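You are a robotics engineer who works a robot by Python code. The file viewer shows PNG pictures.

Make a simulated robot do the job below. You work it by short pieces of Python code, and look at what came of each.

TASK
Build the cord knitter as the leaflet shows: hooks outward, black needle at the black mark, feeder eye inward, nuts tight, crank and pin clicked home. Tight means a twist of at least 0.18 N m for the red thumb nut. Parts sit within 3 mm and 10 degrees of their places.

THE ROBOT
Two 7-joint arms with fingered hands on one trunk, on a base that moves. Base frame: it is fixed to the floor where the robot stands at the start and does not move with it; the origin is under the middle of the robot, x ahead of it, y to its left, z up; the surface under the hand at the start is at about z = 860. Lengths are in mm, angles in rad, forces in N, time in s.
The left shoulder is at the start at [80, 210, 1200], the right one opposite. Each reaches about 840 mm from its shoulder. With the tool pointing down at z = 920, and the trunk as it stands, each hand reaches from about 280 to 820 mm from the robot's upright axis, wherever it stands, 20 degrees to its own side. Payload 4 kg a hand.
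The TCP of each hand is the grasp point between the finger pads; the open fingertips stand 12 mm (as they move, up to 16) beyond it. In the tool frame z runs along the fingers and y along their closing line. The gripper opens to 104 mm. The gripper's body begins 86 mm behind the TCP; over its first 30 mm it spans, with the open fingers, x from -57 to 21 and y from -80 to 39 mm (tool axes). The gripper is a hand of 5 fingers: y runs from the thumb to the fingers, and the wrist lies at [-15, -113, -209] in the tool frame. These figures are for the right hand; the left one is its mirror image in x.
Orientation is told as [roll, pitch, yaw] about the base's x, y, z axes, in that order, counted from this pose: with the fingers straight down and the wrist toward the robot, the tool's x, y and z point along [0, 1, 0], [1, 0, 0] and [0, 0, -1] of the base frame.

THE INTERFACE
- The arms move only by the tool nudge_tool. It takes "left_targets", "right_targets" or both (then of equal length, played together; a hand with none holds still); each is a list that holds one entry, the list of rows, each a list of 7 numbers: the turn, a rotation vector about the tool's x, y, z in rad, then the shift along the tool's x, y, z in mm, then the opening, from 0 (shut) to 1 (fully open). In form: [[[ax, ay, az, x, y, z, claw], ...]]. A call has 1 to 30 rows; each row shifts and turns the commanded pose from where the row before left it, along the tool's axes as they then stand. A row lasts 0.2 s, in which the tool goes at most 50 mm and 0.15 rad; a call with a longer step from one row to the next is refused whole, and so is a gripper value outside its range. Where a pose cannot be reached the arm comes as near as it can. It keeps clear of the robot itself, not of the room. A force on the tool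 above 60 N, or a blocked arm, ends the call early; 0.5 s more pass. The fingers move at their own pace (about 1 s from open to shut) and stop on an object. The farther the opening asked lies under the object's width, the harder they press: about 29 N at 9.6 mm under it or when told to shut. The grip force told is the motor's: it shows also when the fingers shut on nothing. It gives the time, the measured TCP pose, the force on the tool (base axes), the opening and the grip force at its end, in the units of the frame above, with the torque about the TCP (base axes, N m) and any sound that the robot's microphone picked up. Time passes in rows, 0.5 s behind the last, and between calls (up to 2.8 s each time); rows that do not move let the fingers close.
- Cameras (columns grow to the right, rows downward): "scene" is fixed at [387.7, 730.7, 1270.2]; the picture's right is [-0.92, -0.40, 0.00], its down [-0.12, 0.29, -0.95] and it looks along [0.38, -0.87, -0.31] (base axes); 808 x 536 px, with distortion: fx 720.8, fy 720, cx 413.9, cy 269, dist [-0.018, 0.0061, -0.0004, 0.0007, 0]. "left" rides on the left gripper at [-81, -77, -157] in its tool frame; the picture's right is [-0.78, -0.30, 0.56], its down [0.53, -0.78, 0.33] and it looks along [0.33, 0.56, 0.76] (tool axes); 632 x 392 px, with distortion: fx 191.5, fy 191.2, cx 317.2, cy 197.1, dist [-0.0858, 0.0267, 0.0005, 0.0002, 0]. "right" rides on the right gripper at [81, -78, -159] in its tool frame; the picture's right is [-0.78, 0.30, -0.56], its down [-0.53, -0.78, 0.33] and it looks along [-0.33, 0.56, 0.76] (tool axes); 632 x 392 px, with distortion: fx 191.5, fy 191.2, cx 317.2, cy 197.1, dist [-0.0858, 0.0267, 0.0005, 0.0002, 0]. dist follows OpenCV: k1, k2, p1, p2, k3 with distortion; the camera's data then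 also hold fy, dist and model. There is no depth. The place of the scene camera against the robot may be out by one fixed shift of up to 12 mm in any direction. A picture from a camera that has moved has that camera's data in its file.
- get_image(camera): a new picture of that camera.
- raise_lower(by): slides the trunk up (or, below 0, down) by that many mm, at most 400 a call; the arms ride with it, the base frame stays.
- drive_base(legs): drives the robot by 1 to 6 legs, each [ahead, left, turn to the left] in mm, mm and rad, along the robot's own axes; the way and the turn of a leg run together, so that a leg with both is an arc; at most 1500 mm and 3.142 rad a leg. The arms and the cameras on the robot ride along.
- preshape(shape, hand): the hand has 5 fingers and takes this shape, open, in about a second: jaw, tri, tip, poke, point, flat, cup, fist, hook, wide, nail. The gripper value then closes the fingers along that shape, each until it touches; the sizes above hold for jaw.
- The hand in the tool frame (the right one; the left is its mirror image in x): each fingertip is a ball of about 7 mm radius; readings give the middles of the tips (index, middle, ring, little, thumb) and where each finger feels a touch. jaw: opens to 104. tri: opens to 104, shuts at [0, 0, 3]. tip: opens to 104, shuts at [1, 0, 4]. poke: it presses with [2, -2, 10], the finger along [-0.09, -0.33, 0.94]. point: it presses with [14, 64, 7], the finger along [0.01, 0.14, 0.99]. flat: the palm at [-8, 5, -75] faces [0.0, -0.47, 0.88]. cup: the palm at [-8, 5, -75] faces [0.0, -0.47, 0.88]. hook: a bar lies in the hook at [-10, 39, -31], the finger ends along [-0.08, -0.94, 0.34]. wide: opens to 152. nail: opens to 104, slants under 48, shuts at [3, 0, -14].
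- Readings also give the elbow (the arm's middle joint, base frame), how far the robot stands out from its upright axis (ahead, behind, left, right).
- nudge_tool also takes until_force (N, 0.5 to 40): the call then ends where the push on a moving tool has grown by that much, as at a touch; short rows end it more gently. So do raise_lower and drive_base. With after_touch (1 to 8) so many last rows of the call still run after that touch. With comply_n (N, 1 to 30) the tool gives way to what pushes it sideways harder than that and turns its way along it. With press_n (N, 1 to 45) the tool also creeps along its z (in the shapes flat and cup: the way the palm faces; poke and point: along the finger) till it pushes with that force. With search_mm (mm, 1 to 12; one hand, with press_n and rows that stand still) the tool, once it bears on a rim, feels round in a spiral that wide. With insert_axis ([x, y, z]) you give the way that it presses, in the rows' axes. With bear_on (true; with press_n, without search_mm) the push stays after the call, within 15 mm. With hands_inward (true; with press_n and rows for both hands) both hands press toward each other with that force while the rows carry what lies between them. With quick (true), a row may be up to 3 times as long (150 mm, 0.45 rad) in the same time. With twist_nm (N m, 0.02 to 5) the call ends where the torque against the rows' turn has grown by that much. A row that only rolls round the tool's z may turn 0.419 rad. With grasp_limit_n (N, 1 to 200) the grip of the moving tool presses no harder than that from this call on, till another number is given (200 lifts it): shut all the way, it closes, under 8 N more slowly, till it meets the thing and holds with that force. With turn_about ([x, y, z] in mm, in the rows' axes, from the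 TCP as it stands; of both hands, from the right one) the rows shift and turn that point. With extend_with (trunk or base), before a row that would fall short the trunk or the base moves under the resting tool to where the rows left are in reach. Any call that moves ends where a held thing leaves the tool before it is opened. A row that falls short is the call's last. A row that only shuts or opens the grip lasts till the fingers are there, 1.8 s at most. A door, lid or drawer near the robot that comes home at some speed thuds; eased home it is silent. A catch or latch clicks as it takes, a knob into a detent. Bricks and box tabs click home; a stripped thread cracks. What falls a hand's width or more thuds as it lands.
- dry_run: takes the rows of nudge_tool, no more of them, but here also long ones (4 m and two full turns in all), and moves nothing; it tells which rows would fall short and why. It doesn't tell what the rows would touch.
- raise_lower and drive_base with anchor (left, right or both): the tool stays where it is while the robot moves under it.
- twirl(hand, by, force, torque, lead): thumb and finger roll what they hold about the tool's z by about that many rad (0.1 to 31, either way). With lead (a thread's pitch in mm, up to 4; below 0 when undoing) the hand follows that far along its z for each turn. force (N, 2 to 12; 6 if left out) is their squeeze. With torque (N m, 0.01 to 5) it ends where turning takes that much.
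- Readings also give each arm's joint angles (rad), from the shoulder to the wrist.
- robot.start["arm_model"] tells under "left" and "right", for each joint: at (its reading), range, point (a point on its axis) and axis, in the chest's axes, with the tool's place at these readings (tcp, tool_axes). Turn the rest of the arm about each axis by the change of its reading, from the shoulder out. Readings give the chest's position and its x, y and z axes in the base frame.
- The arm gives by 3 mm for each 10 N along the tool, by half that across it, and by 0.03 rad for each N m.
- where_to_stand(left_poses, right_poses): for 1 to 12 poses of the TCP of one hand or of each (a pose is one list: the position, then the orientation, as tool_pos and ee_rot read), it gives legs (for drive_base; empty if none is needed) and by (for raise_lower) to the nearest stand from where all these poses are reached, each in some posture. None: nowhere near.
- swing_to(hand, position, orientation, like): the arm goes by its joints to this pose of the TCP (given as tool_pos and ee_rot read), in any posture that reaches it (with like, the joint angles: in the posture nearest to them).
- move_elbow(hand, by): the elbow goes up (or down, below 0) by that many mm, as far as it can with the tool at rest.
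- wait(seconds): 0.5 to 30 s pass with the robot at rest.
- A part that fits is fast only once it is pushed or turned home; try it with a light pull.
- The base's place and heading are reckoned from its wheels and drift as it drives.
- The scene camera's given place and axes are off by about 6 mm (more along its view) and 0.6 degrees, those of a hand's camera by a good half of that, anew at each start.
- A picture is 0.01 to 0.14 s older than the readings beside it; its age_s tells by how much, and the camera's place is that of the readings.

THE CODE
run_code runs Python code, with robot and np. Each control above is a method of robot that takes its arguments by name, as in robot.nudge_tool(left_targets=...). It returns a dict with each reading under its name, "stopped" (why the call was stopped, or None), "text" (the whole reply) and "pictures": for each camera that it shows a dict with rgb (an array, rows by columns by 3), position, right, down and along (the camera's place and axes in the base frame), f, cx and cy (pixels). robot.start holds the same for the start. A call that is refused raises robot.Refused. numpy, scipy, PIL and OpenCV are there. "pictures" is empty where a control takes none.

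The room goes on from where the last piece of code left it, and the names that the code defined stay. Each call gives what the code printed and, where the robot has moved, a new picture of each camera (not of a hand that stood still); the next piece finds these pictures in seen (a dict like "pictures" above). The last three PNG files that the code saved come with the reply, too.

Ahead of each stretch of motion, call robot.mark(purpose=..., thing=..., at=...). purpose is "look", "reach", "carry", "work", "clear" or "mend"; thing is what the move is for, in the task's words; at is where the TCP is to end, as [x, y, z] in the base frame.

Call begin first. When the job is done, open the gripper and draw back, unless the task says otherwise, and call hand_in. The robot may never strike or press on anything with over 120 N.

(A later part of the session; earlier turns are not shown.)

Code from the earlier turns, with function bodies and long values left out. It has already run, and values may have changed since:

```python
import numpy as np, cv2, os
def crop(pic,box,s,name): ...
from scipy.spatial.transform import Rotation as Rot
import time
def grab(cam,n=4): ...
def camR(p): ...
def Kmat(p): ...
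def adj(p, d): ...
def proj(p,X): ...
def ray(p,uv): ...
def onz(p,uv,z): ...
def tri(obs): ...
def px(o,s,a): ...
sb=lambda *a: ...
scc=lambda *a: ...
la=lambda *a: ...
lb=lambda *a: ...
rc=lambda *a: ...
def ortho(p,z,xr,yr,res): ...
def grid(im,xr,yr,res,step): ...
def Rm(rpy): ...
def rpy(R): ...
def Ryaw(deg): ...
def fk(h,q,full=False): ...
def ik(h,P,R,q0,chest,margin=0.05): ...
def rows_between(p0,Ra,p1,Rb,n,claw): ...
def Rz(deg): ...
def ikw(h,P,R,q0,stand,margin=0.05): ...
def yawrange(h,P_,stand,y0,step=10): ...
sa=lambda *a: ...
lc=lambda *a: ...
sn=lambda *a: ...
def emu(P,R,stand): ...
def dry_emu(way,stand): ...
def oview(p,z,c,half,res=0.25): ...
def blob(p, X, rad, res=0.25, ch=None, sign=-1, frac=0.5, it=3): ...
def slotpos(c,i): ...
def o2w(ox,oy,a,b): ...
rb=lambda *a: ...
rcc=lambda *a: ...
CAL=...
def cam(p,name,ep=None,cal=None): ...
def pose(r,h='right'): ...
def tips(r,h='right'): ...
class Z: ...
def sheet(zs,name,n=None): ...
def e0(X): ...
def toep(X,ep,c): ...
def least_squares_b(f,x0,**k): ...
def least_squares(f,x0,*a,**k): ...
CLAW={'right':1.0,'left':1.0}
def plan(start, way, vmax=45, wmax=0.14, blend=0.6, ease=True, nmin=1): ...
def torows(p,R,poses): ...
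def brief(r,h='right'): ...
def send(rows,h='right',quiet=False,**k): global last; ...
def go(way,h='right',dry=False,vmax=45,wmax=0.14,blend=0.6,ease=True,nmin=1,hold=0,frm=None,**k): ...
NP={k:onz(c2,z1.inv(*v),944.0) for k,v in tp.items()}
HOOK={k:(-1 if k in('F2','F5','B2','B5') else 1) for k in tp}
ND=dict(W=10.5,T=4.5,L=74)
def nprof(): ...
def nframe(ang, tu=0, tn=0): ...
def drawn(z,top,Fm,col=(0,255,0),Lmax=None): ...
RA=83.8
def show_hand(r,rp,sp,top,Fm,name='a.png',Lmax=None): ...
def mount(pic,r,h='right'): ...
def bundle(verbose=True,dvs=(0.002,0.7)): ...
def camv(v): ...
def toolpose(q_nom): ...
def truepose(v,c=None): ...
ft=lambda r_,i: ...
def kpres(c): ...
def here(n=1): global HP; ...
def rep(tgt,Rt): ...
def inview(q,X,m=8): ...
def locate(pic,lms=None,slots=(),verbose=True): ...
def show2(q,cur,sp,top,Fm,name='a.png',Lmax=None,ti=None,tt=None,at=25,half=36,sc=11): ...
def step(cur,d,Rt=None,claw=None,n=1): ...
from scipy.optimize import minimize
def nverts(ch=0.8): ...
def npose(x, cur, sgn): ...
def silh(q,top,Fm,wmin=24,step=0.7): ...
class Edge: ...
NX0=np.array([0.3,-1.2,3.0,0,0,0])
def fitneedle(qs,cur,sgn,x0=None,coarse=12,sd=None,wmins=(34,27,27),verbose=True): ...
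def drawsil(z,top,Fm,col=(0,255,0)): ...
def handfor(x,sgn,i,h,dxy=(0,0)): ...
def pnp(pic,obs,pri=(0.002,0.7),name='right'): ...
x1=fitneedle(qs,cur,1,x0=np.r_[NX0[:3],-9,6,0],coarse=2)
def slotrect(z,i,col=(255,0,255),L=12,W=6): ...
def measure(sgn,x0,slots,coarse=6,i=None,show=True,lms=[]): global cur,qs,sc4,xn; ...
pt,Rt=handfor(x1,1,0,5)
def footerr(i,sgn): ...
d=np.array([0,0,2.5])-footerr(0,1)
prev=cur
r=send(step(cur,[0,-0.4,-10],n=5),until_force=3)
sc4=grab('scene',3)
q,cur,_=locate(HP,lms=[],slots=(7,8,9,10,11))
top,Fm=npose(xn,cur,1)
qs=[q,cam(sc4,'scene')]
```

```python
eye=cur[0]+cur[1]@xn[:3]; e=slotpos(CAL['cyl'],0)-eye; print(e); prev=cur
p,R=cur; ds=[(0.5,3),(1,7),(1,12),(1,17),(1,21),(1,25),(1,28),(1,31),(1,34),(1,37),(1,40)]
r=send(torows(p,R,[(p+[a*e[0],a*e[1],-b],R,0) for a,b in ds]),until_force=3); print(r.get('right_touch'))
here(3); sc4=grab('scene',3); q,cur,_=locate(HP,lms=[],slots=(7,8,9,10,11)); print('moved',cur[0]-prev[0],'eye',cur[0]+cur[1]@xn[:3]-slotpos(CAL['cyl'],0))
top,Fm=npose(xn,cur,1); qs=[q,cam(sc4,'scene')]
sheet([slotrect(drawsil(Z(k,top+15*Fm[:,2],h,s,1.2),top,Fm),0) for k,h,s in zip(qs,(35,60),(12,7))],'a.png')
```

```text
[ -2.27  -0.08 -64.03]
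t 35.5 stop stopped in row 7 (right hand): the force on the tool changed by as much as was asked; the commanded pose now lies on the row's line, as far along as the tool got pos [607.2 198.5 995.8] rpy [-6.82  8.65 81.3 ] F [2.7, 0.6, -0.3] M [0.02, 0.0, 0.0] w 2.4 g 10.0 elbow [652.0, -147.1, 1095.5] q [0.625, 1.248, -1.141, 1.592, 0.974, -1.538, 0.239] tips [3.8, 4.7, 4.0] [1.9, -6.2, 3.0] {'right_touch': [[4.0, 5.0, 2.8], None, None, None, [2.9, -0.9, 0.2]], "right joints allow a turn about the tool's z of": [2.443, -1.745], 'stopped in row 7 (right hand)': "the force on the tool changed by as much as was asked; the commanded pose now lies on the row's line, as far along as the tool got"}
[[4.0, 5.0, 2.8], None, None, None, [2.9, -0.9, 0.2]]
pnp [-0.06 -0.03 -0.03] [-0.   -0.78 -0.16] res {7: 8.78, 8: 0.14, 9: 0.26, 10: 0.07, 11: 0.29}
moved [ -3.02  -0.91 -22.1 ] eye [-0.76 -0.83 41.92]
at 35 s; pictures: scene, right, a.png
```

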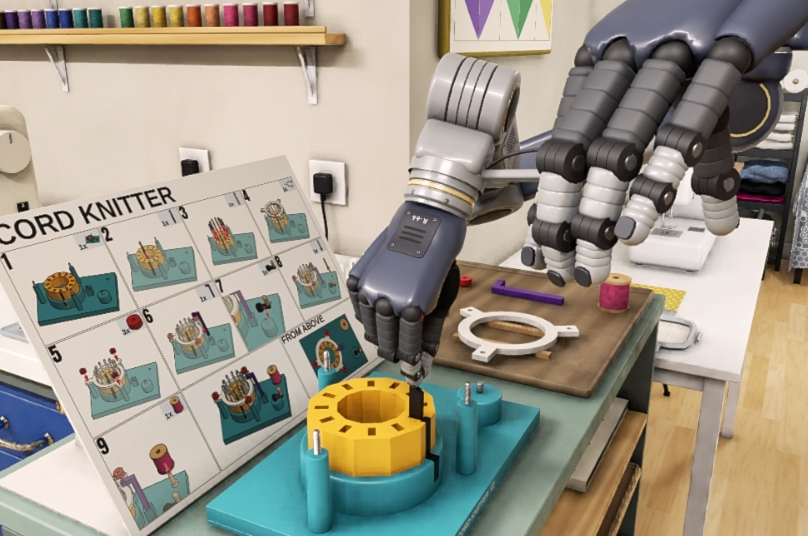

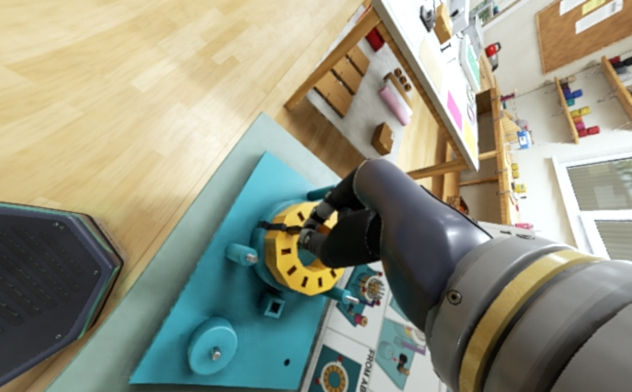

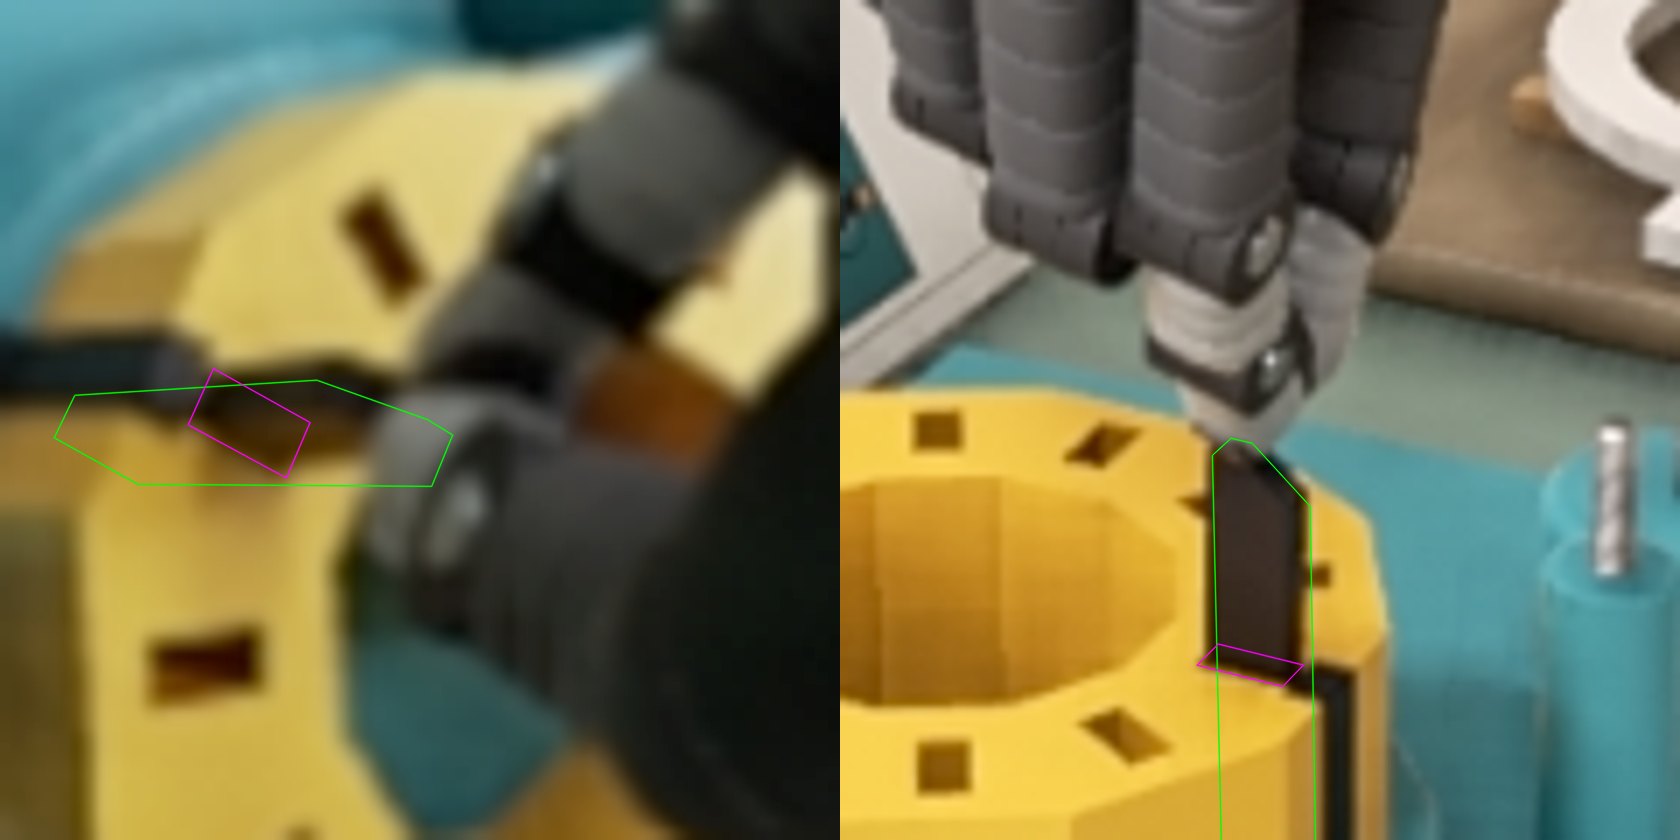

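```python
robot.mark(purpose='clear',thing='black needle',at=(cur[0]+[0,0,45]).tolist())
p,R=cur
rows=[[0,0,0,0,0,0,0.14]]+torows(p,R,[(p+[0,0,dz],R,0.14) for dz in(6,22,45)])
r=send(rows)
here(3); sc5=grab('scene',4); q,cur,_=locate(HP,lms=[],slots=(1,2,8,9,10,11)); qs=[q,cam(sc5,'scene')]
top=slotpos(CAL['cyl'],0)+[0,0,51]
sheet([slotrect(drawn(Z(k,top-[0,0,25],h,s,1.2),top,nframe(CAL['cyl'][3]),Lmax=51),0) for k,h,s in zip(qs,(30,42),(14,10))],'a.png')
```

```text
t 37.5 stop None pos [ 604.8  198.8 1042.9] rpy [-6.82  8.71 81.42] F [-0.3, -0.2, -0.2] M [-0.02, 0.0, -0.01] w 14.0 g 0.1 elbow [652.7, -132.5, 1121.7] q [0.588, 1.34, -1.056, 1.571, 1.044, -1.627, 0.241] tips [0.2, 14.5, 4.4] [0.4, -15.5, 3.0] {"right joints allow a turn about the tool's z of": [2.443, -1.745]}
pnp [ 0.02 -0.1  -0.  ] [-0.72 -0.22 -0.39] res {1: 0.05, 2: 0.14, 8: 0.06, 9: 0.06, 10: 0.1, 11: 0.22}
at 38 s; pictures: scene, right, a.png
```

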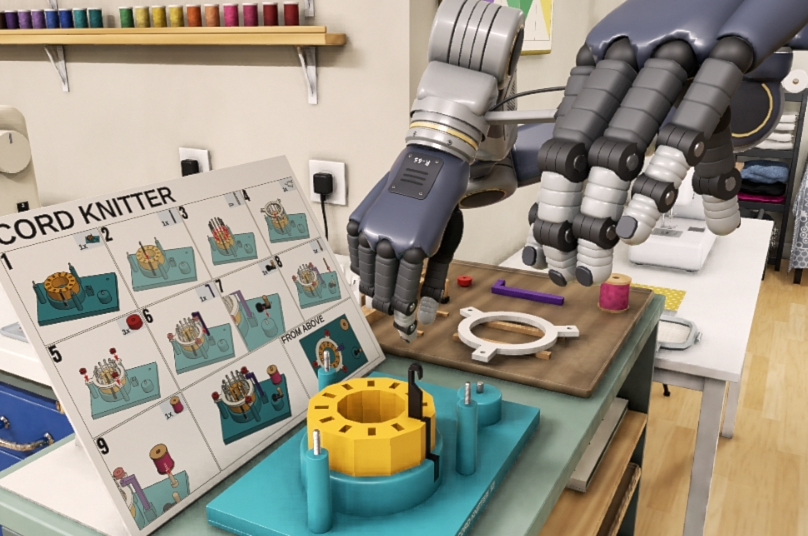

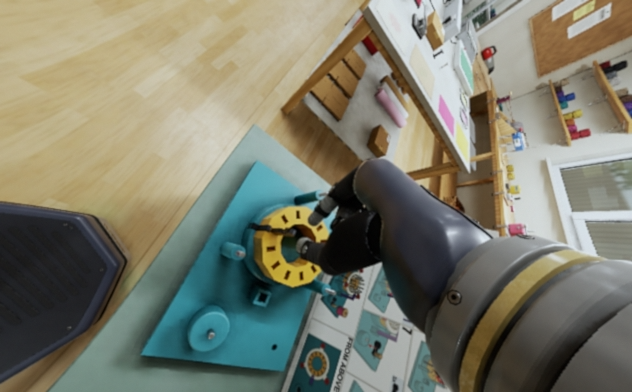

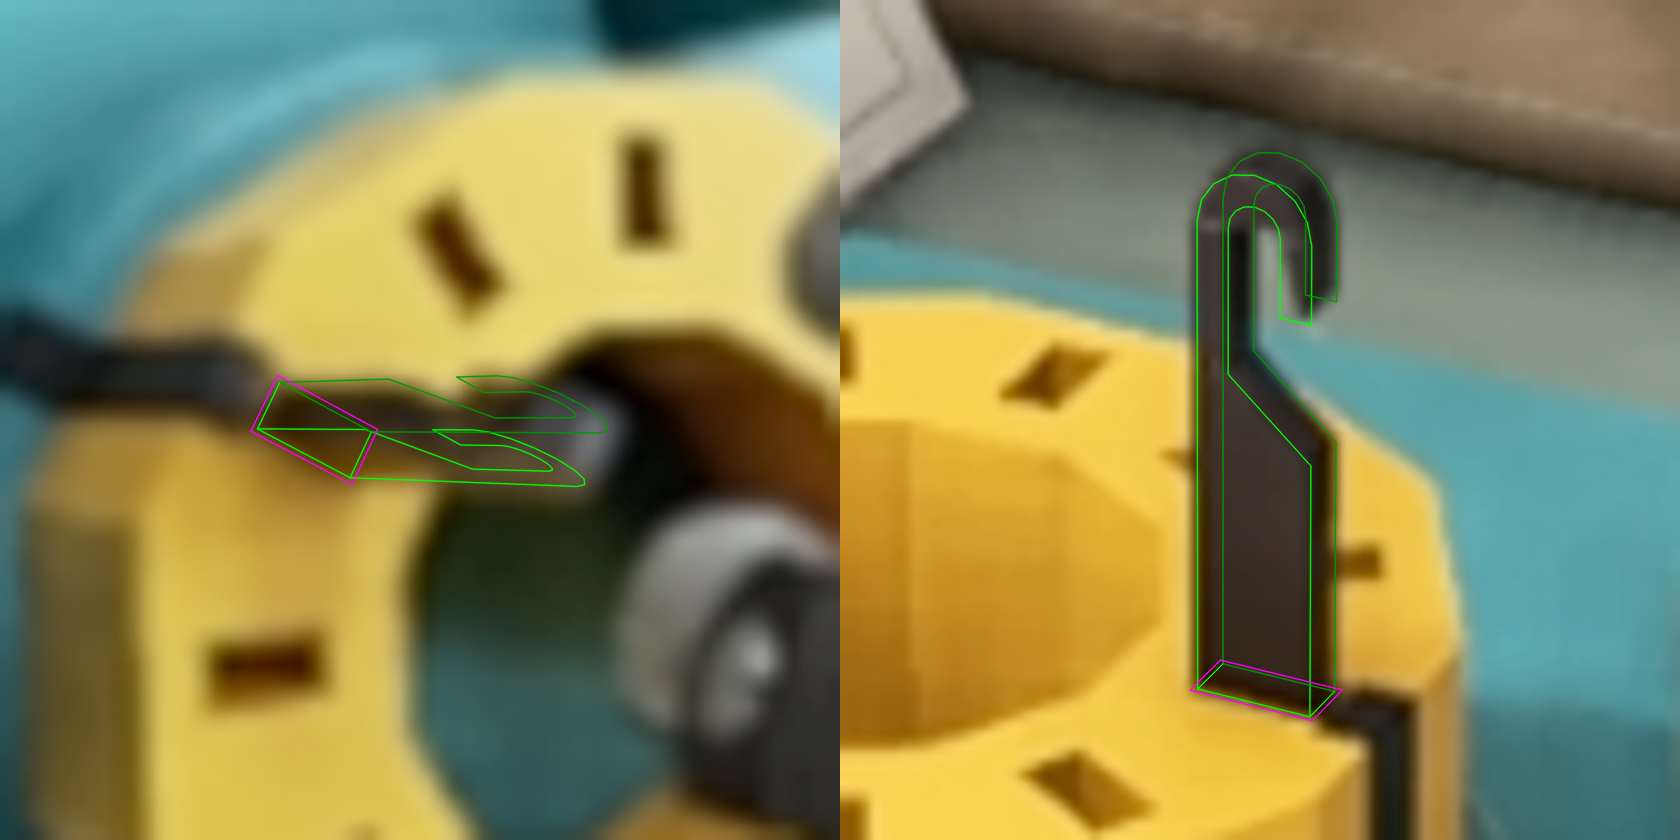

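```python
HS=np.array([(0,12,3,8),(0,-12,3,8),(0,22,-15,10),(0,38,-35,12),(12,38,-75,13),(-10,38,-78,13),(-30,35,-82,13),(-48,30,-88,13),(-10,38,-35,11),(-27,35,-42,11),(-42,30,-52,11),(-15,-10,-110,45),(-15,-60,-160,45),(-15,-113,-209,52),(81,-78,-159,28),(0,-25,-40,14)],float)
def leafdist(p,R,extra=()):
    A=CAL['L']['lfBR']; up=CAL['L']['lfTR']-A; H=np.linalg.norm(up); up=up/H; w=np.array([0.09,0.996,0]); w=w-up*(w@up); w/=np.linalg.norm(w)
    Sx=np.vstack([HS]+[np.atleast_2d(e) for e in extra]); X=p+Sx[:,:3]@R.T-A
    a=np.clip(X@up,0,H); b=np.clip(X@w,0,430)
    return (np.linalg.norm(X-np.outer(a,up)-np.outer(b,w),axis=1)-Sx[:,3]).min()
def check(cur,poses,extra=(),h='right'):
    allp=[(cur[0],cur[1],0)]+list(poses); m=1e9
    for a,b in zip(allp,allp[1:]):
        for t in(0.5,1): m=min(m,leafdist(a[0]+t*(b[0]-a[0]),b[1],extra))
    return m
def fly(cur,way,pre=(),extra=(),h='right',minclear=10,start=None,**k):
    # pre: rows run first (poses); then a blended path
    st=pre[-1] if len(pre) else (cur[0],cur[1],CLAW[h])
    pk={a:k.pop(a) for a in('vmax','wmax','blend','ease','nmin') if a in k}
    poses=list(pre)+plan(st,way,**pk); m=check(cur,poses,extra)
    rows=torows(cur[0],cur[1],poses); t=robot.dry_run(**{h+'_targets':[rows[:30]]})['text'].split('\n')[0]
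    print(len(rows),'rows; leaflet clearance %.0f;'%m,t)
    if m<minclear or 'every row' not in t or len(rows)>30: raise RuntimeError('path not sent')
    return send(rows,h,**k)
def graspfor(k,xg,below=7.0):
    sgn=-HOOK[k]; top,Fm=npose(xg,(np.zeros(3),np.eye(3)),sgn)
    R=nframe(RA-90 if HOOK[k]>0 else RA+90)@Fm.T
    return NP[k]+[0,0,6.5-below]-R@top,R
XG={1:np.array([0.4,-0.8,3.0,-8,5,0]),-1:np.array([0.4,-0.8,3.0,-6,2,0])}
for k in NP: NP[k]=NP[k]+[-0.2,-0.1,0]
pg,Rg=graspfor('F2',XG[1]); print(pg,np.degrees(rpy(Rg)))
robot.mark(purpose='reach',thing='white needle',at=pg.tolist())
r=fly(cur,[(np.array([720,-110,1030]),Rg,0.16),(pg+[0,0,45],Rg,0.16),(pg+[0,0,24],Rg,0.16)])
here(2); q,cur,_=locate(HP); print(cur[0]-pg,np.degrees(Rot.from_matrix(cur[1]@Rg.T).as_rotvec()))
```

```text
[ 831.   -229.84  940.88] [-5.03  7.99 83.45]
13 rows; leaflet clearance 57; every row is in reach
t 41.3 stop None pos [ 830.  -231.   966.3] rpy [-4.98  8.19 83.37] F [0.2, -1.0, 0.4] M [0.0, -0.01, 0.01] w 15.5 g 0.1 elbow [563.3, -401.7, 1056.5] q [1.66, 1.114, -0.92, 1.312, 1.339, -1.703, -1.091] tips [1.8, 14.8, 3.4] [0.4, -15.5, 3.0] {"right joints allow a turn about the tool's z of": [2.269, -1.92]}
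pnp [ 0.02 -0.   -0.06] [-0.73 -0.01 -1.15] res {'ringA': 0.08, 'ringC': 0.16, 'nut1': 0.04, 'nut2': 0.13, 'nut3': 0.07}
[-0.4  -0.39 25.02] [-0.16 -0.08  0.04]
at 41 s; pictures: scene, right
```

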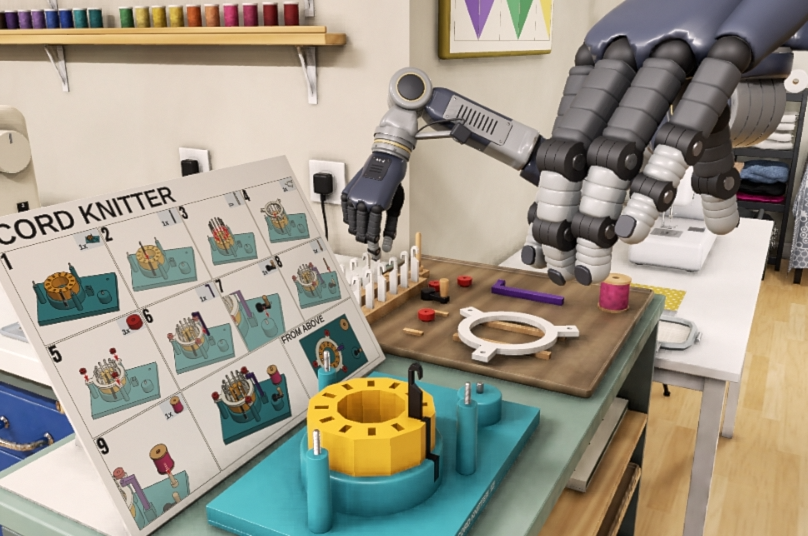

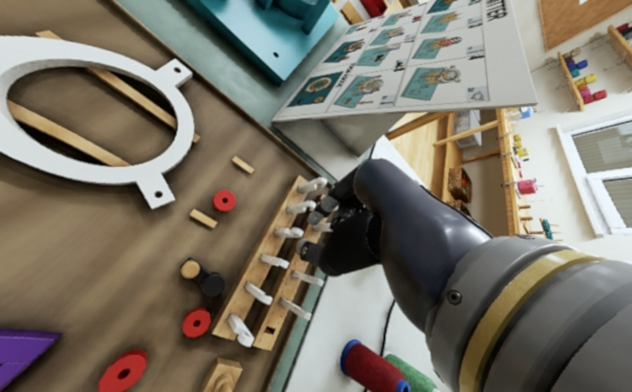

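```python
def descend(cur,pt,claw,prof=(0.38,0.70,0.90,1.0),lat=(0.6,1,1,1),Rt=None):
    p,R=cur; d=pt-p; rv=np.zeros(3) if Rt is None else Rot.from_matrix(R.T@Rt).as_rotvec()
    return [(p+[d[0]*b,d[1]*b,d[2]*a],R@Rot.from_rotvec(rv*b).as_matrix(),claw) for a,b in zip(prof,lat)]
def still(c,n=1): return [[0,0,0,0,0,0,c]]*n
r=send(torows(*cur,descend(cur,pg,0.15)))
here(2); q,cur,_=locate(HP); e=cur[0]-pg; print('err',e,np.degrees(Rot.from_matrix(cur[1]@Rg.T).as_rotvec()))
if np.abs(e).max()<1.6:
    r=send(still(0.0),grasp_limit_n=6); print(r.get('right_touch'))
    here(2); sc4=grab('scene',2); q,cur,_=locate(HP)
    zz=show2(q,cur,sc4,NP['F2'],nframe(RA+90),Lmax=60.5,half=30)
```

```text
t 42.6 stop None pos [ 832.5 -228.6  938.8] rpy [-4.98  8.08 83.37] F [-1.0, 0.1, 0.0] M [-0.04, 0.0, 0.03] w 15.0 g 0.0 elbow [557.6, -399.5, 1044.4] q [1.663, 1.061, -0.941, 1.3, 1.3, -1.663, -1.129] tips [1.8, 14.8, 3.4] [0.4, -15.5, 3.0] {"right joints allow a turn about the tool's z of": [2.443, -1.92]}
pnp [-0.03  0.07 -0.11] [ 0.58  0.5  -0.42] res {'ringA': 0.06, 'ringC': 0.04, 'nut1': 0.09, 'nut2': 0.07}
err [ 1.42  0.85 -2.11] [-0.25  0.02  0.04]
at 43 s; pictures: scene, right
```

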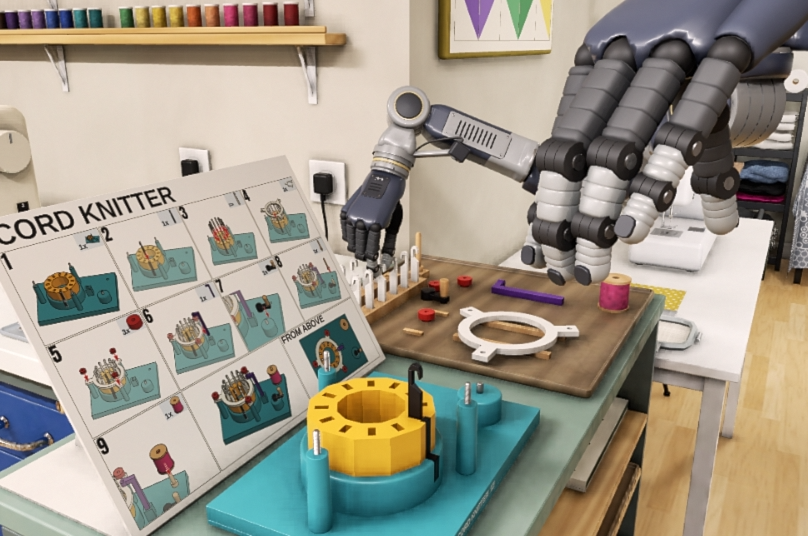

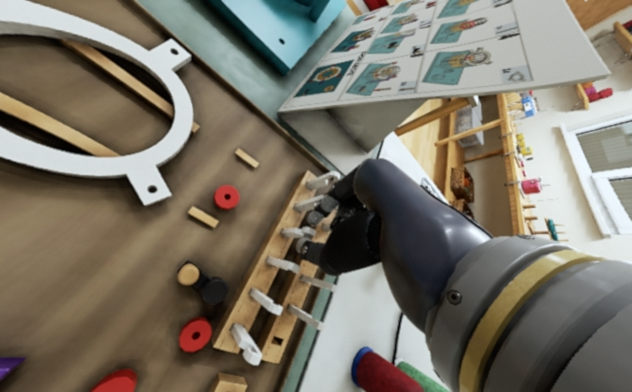

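```python
d=0.7*(pg-cur[0]); prev=cur
r=send(step(cur,d,claw=0.12)+still(0.12)+still(0.0),grasp_limit_n=6); print(r.get('right_touch'))
here(2); sc4=grab('scene',2); q,cur,_=locate(HP); print('cmd',d,'moved',cur[0]-prev[0],'err',cur[0]-pg)
zz=show2(q,cur,sc4,NP['F2'],nframe(RA+90),Lmax=60.5,half=30)
```

```text
t 44.2 stop None pos [ 832.3 -229.3  940.4] rpy [-4.98  8.08 83.37] F [0.5, 0.2, -0.5] M [0.04, 0.01, 0.0] w 4.6 g 5.5 elbow [554.5, -398.8, 1043.9] q [1.665, 1.063, -0.937, 1.302, 1.302, -1.667, -1.129] tips [1.6, 8.3, 3.9] [0.0, -8.6, 2.7] {'left_mean force': [-0.03, -0.13, -0.05], 'right_mean force': [0.01, -0.06, 0.22], 'right_touch': [[0.0, 4.3, 3.9], None, None, None, [-0.7, -1.9, 1.3]], "right joints allow a turn about the tool's z of": [2.443, -2.094]}
[[0.0, 4.3, 3.9], None, None, None, [-0.7, -1.9, 1.3]]
pnp [ 0.05 -0.   -0.05] [-0.41  0.81 -0.13] res {'ringA': 0.05, 'ringC': 0.09, 'nut1': 0.08, 'nut2': 0.07}
cmd [-1.   -0.6   1.48] moved [-0.66 -0.94  1.82] err [ 0.76 -0.09 -0.29]
at 44 s; pictures: scene, right, a.png
```

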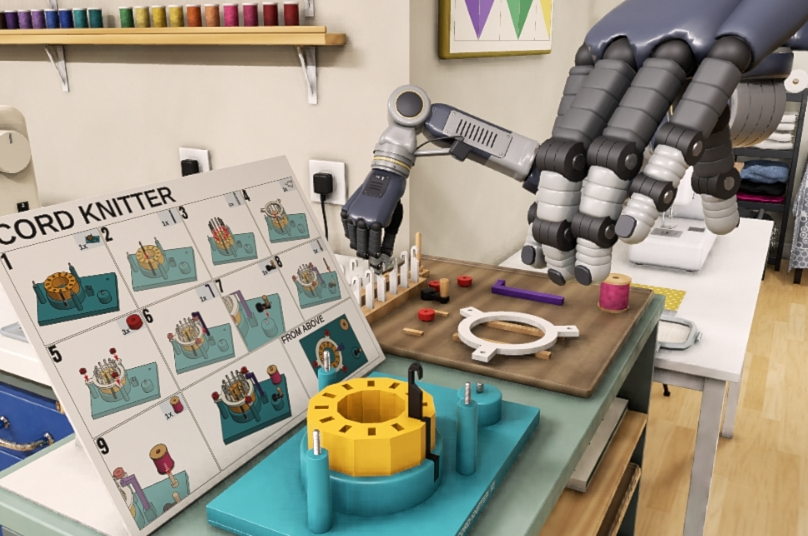

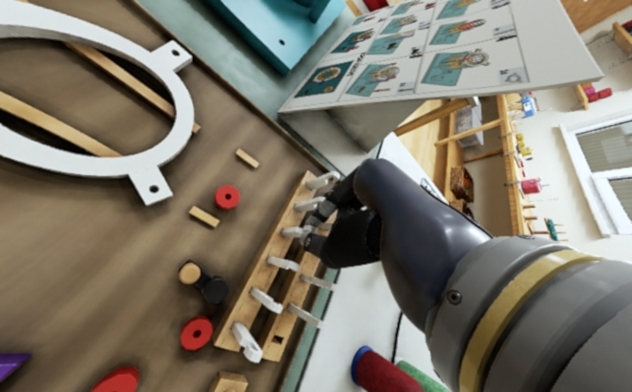

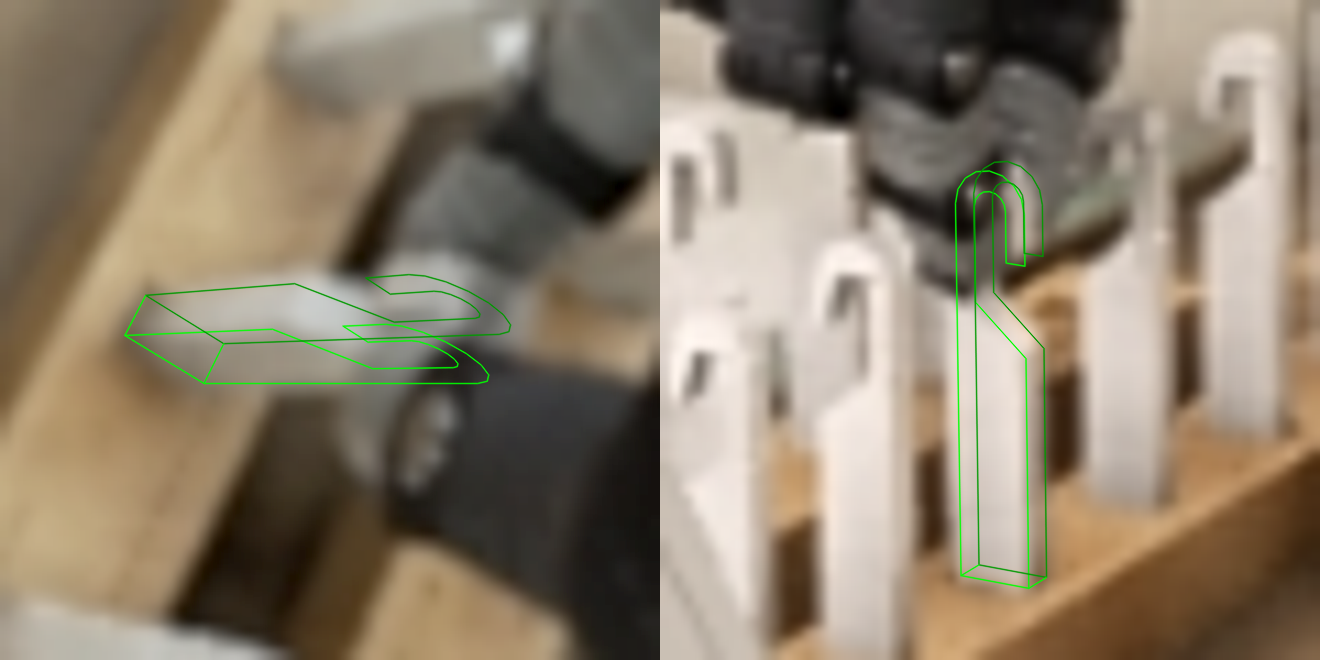

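```python
def carry(cur,i,sgn,xg,hov=10,via=(715,-70),side=(0,0)):
    p,R=cur; pt,Rt=handfor(xg,sgn,i,hov)
    robot.mark(purpose='carry',thing='white needle',at=(pt-[0,0,hov+25]).tolist())
    pre=[(p+[0,0,dz],R,0.0) for dz in(7,20)]
    Rmid=R@Rot.from_rotvec(0.45*Rot.from_matrix(R.T@Rt).as_rotvec()).as_matrix()
    zc=pt[2]-hov+66
    way=[(p+[side[0],side[1],92],R,0),(np.array([via[0],via[1],zc-10]),Rmid,0),(np.array([pt[0],pt[1],zc]),Rt,0),(pt,Rt,0)]
    r=fly(cur,way,pre=pre,extra=[(8,10,40,8),(8,10,70,8)],blend=0.5); print(r.get('right_touch')); return pt,Rt
pt,Rt=carry(cur,1,1,XG[1])
x2=measure(1,XG[1],(7,8,9,10,11),i=1,coarse=10); print('hand err',cur[0]-pt,np.degrees(Rot.from_matrix(cur[1]@Rt.T).as_rotvec()))
```

```text
18 rows; leaflet clearance 62; every row is in reach
t 48.4 stop None pos [ 613.   224.6 1038.7] rpy [-4.98  7.85 54.89] F [-0.2, -0.2, 0.6] M [-0.02, -0.03, 0.01] w 4.6 g 2.9 elbow [652.8, -111.7, 1167.4] q [0.524, 1.496, -1.244, 1.471, 1.019, -1.6, 0.778] tips [3.2, 7.5, 2.6] [0.0, -8.6, 2.7] {'right_touch': [[1.7, 4.3, 0.5], None, None, None, [1.5, -1.7, 1.6]], "right joints allow a turn about the tool's z of": [1.745, -1.92]}
[[1.7, 4.3, 0.5], None, None, None, [1.5, -1.7, 1.6]]
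pnp [ 0.03 -0.03 -0.03] [-0.42  0.08  0.06] res {7: 9.35, 8: 0.15, 9: 0.0, 10: 0.05, 11: 0.29}
x [ 1.07 -0.78  1.99 -9.98  6.6  -6.87] scores [7.17 7.08] foot [610.74 227.52 965.41] foot in tool [ 9.84 10.9  70.96] dir [ -0.79   2.66 -57.23] hook 152.2
foot - slot: world [-3.99  6.74 13.25] radial,tangent [ 7.12 -3.26] lean r,t [ 2.17 -1.73] yaw err 7.0
hand err [-2.49  2.91  2.23] [ 0.13 -0.11  0.13]
at 48 s; pictures: scene, right, a.png
```

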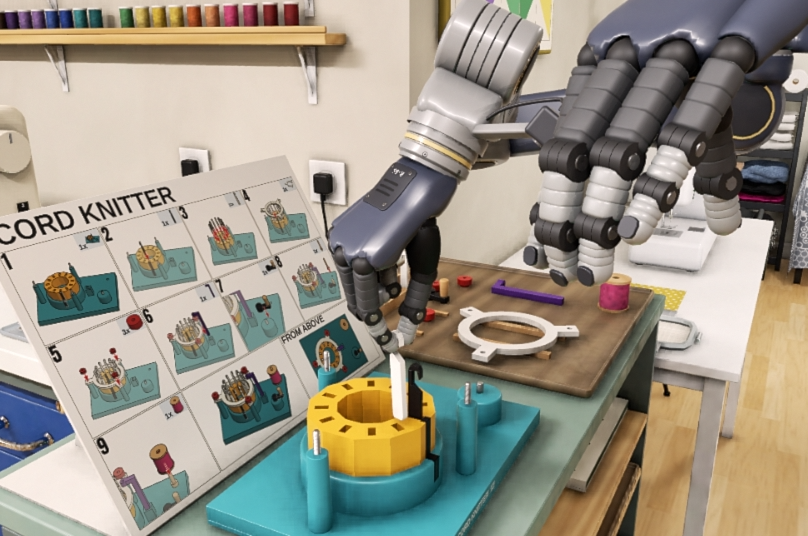

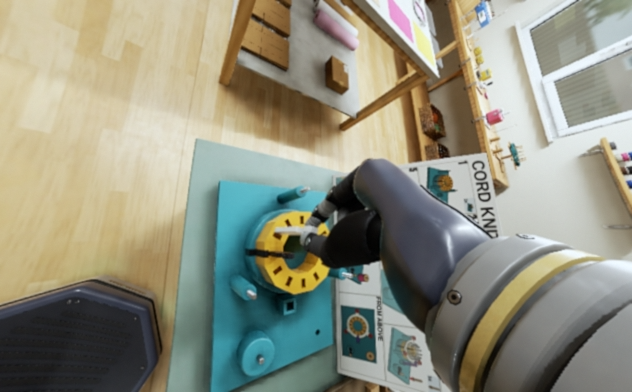

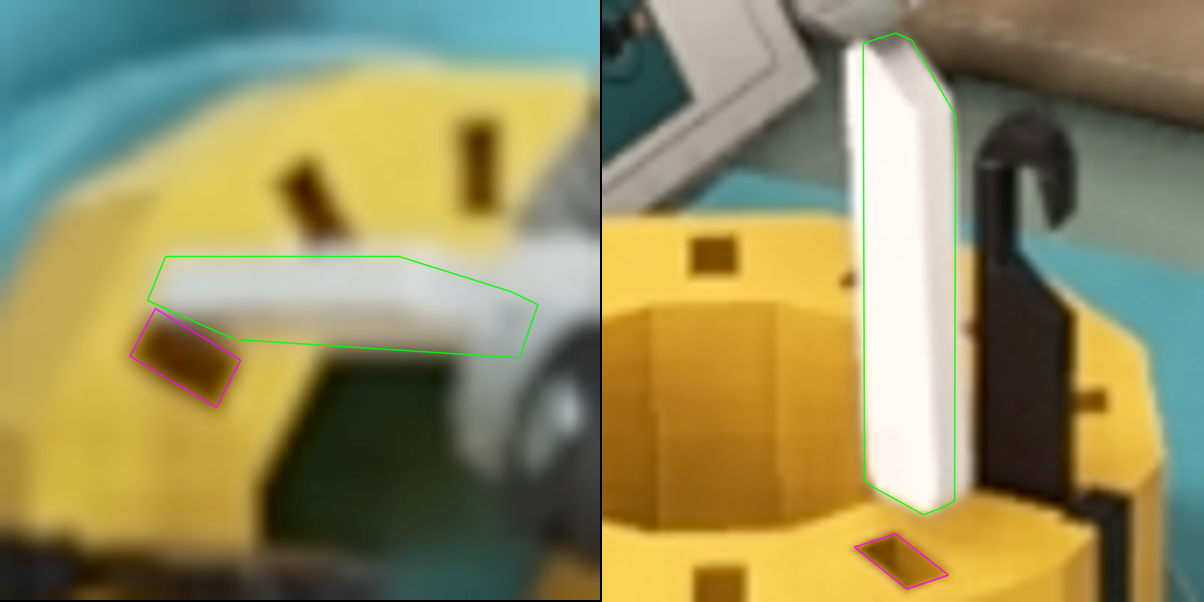

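```python
ND.update(W=11.5,T=5.3,L=77); BLOOM=0.3
def nverts(ch=1.2,cl=2.5):
    W,T,L=ND['W']/2,ND['T']/2,ND['L']; v=[]
    for s in(1,-1):
        v+=[(-W,s*T,19.5),(-W+3,s*T,19.5),(W,s*T,27),(W,s*T,L-cl),(-W,s*T,L-cl),(W-ch,s*(T-ch),L),(-W+ch,s*(T-ch),L)]
    return np.array(v)
class Edge:
    def __init__(s,q,c,half=70,bg=None):
        s.q=q; c=proj(q,c)[0]; s.o=np.maximum(np.round(c-half).astype(int),0); sl=(slice(s.o[1],s.o[1]+2*half),slice(s.o[0],s.o[0]+2*half))
        im=q['rgb'][sl].astype('f4'); s.k=4
        s.im=cv2.GaussianBlur(cv2.resize(im,None,fx=4,fy=4,interpolation=cv2.INTER_CUBIC),(0,0),1.0)
    def at(s,P):
        u=((P-s.o+0.5)*s.k-0.5).astype('f4'); return cv2.remap(s.im,u[:,:1].copy(),u[:,1:].copy(),cv2.INTER_LINEAR,borderMode=cv2.BORDER_REPLICATE)[:,0]
    def g(s,P,N,h=0.5):
        d=s.at(P-h*N)-s.at(P+h*N); m=np.linalg.norm(d,axis=1)
        return m*np.where(d[:,2]>0,1,0.4)
def inner_edge(q,top,Fm):
    v=(q['position']-top)@Fm; W,T=ND['W']/2,ND['T']/2
    w=np.linspace(33,ND['L']-4,24); X=top+np.c_[np.full(24,np.sign(v[0])*W),np.full(24,np.sign(v[1])*T),w]@Fm.T
    P=proj(q,X); e=P[-1]-P[0]; e/=np.linalg.norm(e); return P,np.tile([e[1],-e[0]],(24,1))
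NSD=np.array([1.0,1.0,1.2,12,10,8])
def fitneedle(qs,cur,sgn,x0=None,coarse=8,sd=None,wmins=(34,25),verbose=True,nst=5):
    x0=NX0.copy() if x0 is None else x0.copy(); sd=NSD if sd is None else sd
    top,Fm=npose(x0,cur,sgn); Es=[Edge(q,top+45*Fm[:,2]) for q in qs]
    def sc(x,det=False):
        top,Fm=npose(x,cur,sgn); o=[]
        for E,wm in zip(Es,wmins):
            P,N,w=silh(E.q,top,Fm,wm); v=(np.sqrt(E.g(P+BLOOM*N,N)+4)*w).sum()/w.sum()
            P,N=inner_edge(E.q,top,Fm); v+=0.25*np.sqrt(np.linalg.norm((E.at(P-0.5*N)-E.at(P+0.5*N)).mean(0))+4)
            o.append(v)
        return o if det else -40*sum(o)+0.5*(((x-x0)/sd)**2).sum()*4
    c=[]
    for a in np.arange(-coarse,coarse+0.1,0.8):
        for b in np.arange(-coarse,coarse+0.1,0.8):
            x=x0.copy(); x[3]+=a; x[4]+=b; c.append((sc(x),x))
    c.sort(key=lambda t:t[0]); st=[]
    for f0,x in c:
        if all(np.abs(x[3:5]-y[3:5]).max()>1.0 for y in st): st.append(x)
        if len(st)>=nst: break
    def opt(x,a=1.0): return minimize(sc,x,method='Nelder-Mead',options=dict(initial_simplex=np.vstack([x,x+a*np.array([[.8,0,0,0,-.65,0],[0,.8,0,.65,0,0],[0,0,.8,0,0,0],[0,0,0,.5,0,0],[0,0,0,0,.5,0],[0,0,0,0,0,-5]])]),xatol=0.03,fatol=0.03,maxfev=400))
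    best=min([opt(x) for x in st],key=lambda s:s.fun); best=min([best,opt(best.x,-1.5),opt(best.x,1.5)],key=lambda s:s.fun)
    x=best.x; top,Fm=npose(x,cur,sgn); foot=top+ND['L']*Fm[:,2]
    if verbose: print('x',x,'scores',np.round(sc(x,True),2),'foot in tool',cur[1].T@(foot-cur[0]))
    return x
def report(sgn,i,show=True):
    top,Fm=npose(xn,cur,sgn); foot=top+ND['L']*Fm[:,2]
    Fs=nframe(CAL['cyl'][3]-30*i); e=foot-slotpos(CAL['cyl'],i); print('foot - slot: world',e,'radial,tangent',Fs[:,:2].T@e,'lean r,t',Fs[:,:2].T@Fm[:,2]*57.3,'yaw err %.1f'%np.degrees(np.arcsin(Fm[:,0]@Fs[:,1])))
    if show: sheet([slotrect(drawsil(Z(k,top+50*Fm[:,2],(w,h),s,1.0),top,Fm),i) for k,w,h,s in zip(qs,(25,34),(25,43),(12,7))],'a.png')
def measure(sgn,x0,slots,coarse=6,i=None,show=True,lms=[]):
    global sc4,qs,cur,xn
    here(3); sc4=grab('scene',3)
    q,cur,_=locate(HP,lms=lms,slots=slots)
    qs=[q,cam(sc4,'scene')]; xn=fitneedle(qs,cur,sgn,x0=np.r_[NX0[:3],x0[3:6]],coarse=coarse)
    report(sgn,i,show); return xn
NX0[:3]=[0.7,-0.3,2.8]
t0=time.time(); xn=fitneedle(qs,cur,1,x0=np.r_[NX0[:3],-8,5,-5]); report(1,1); print(time.time()-t0)
sheet([Z(qs[1],cur[0]-[0,0,-10],45,12)],'b.png')
```

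```text
x [  0.1    0.78   1.79  -8.58   7.87 -13.06] scores [ 9.38 11.95] foot in tool [10.82 10.07 70.85]
foot - slot: world [-5.27  6.63 13.38] radial,tangent [ 8.11 -2.45] lean r,t [3.75 0.22] yaw err 13.0
9.785929441452026
at 48 s; pictures: a.png, b.png
```

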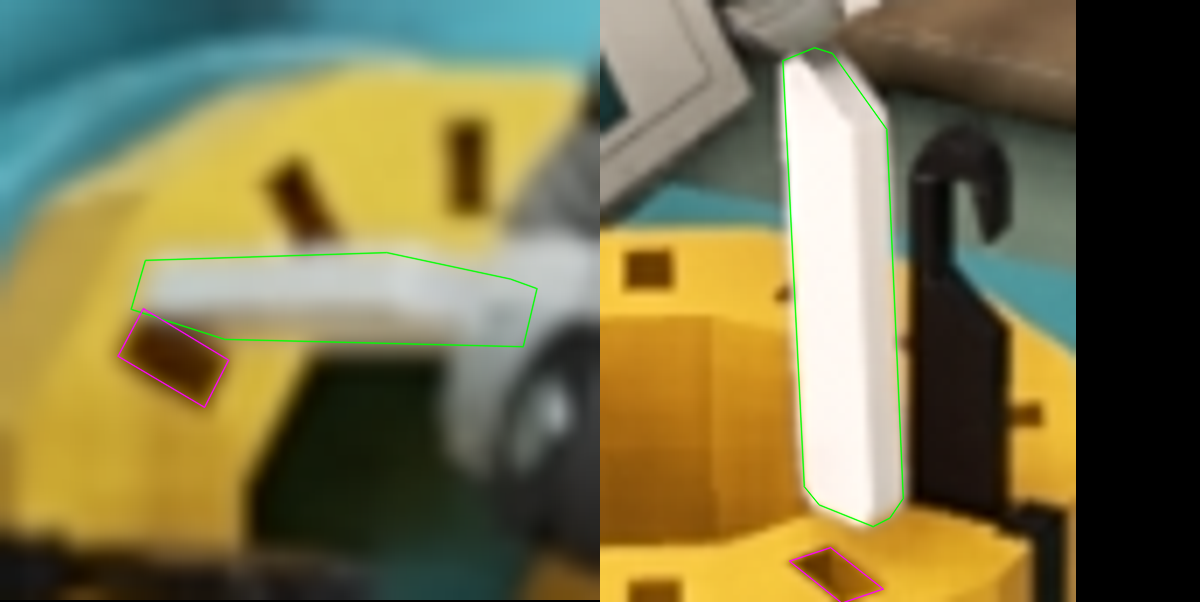

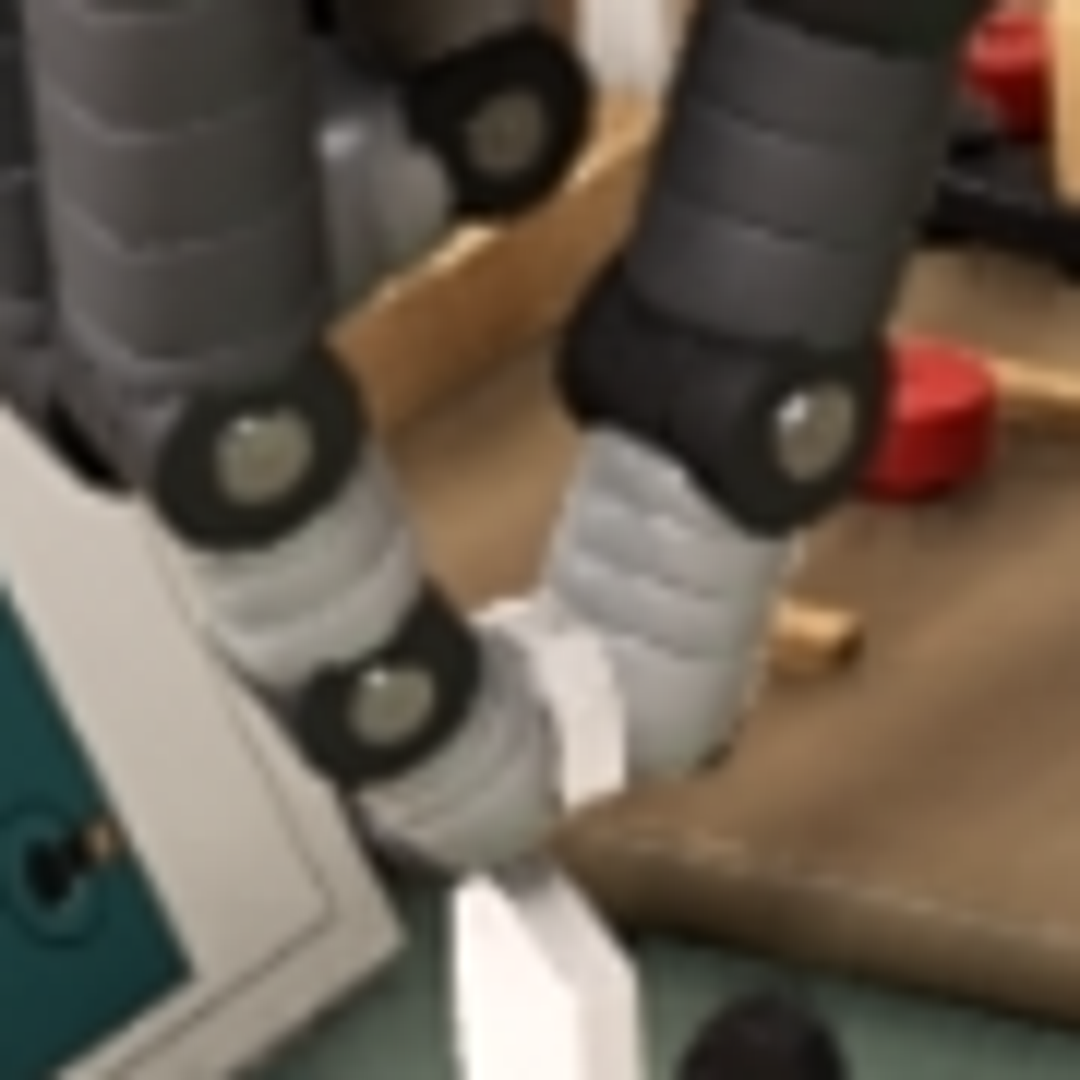

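```python
def align(i,sgn,h=4.0,n=4):
    pt,Rt=handfor(xn,sgn,i,h); rv=Rot.from_matrix(cur[1].T@Rt).as_rotvec(); p,R=cur
    top,Fm=npose(xn,(np.zeros(3),np.eye(3)),sgn); f=top+ND['L']*Fm[:,2]; f0=p+R@f; f1=pt+Rt@f
    prof={2:(0.65,1),3:(0.45,0.85,1),4:(0.33,0.67,0.9,1),5:(0.25,0.53,0.77,0.93,1)}[n]; poses=[]
    for a in prof:
        Ra_=R@Rot.from_rotvec(rv*a).as_matrix(); poses.append((f0+a*(f1-f0)-Ra_@f,Ra_,0.0))
    r=send(torows(p,R,poses)); return pt,Rt
pt,Rt=align(1,1)
x2=measure(1,xn,(8,9,10,11),i=1,coarse=3); print('hand err',cur[0]-pt,np.degrees(Rot.from_matrix(cur[1]@Rt.T).as_rotvec()))
```

```text
t 50.2 stop None pos [ 615.6  218.7 1028.2] rpy [-8.82  7.79 41.42] F [0.0, 0.0, 0.7] M [-0.02, 0.01, -0.01] w 5.6 g 3.0 elbow [652.3, -98.0, 1170.5] q [0.457, 1.504, -1.292, 1.449, 0.934, -1.724, 1.0] tips [1.8, 8.4, 3.5] [0.4, -7.9, 1.4] {'right_touch': [[0.8, 3.9, 0.9], None, None, None, [1.4, -2.0, 0.6]], "right joints allow a turn about the tool's z of": [1.571, -2.269]}
pnp [-0.03 -0.02 -0.02] [-0.38 -0.24  0.01] res {8: 9.58, 9: 0.06, 10: 0.1, 11: 0.2}
x [ -0.14   1.21   1.91  -7.93   7.77 -11.99] scores [ 9.46 11.32] foot in tool [10.31  9.84 71.1 ]
foot - slot: world [ 1.25 -2.31  4.  ] radial,tangent [-2.34  1.18] lean r,t [-0.05  0.83] yaw err -1.0
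hand err [ 1.31 -1.51  0.13] [-0.18  0.19  0.07]
at 50 s; pictures: scene, right, a.png
```

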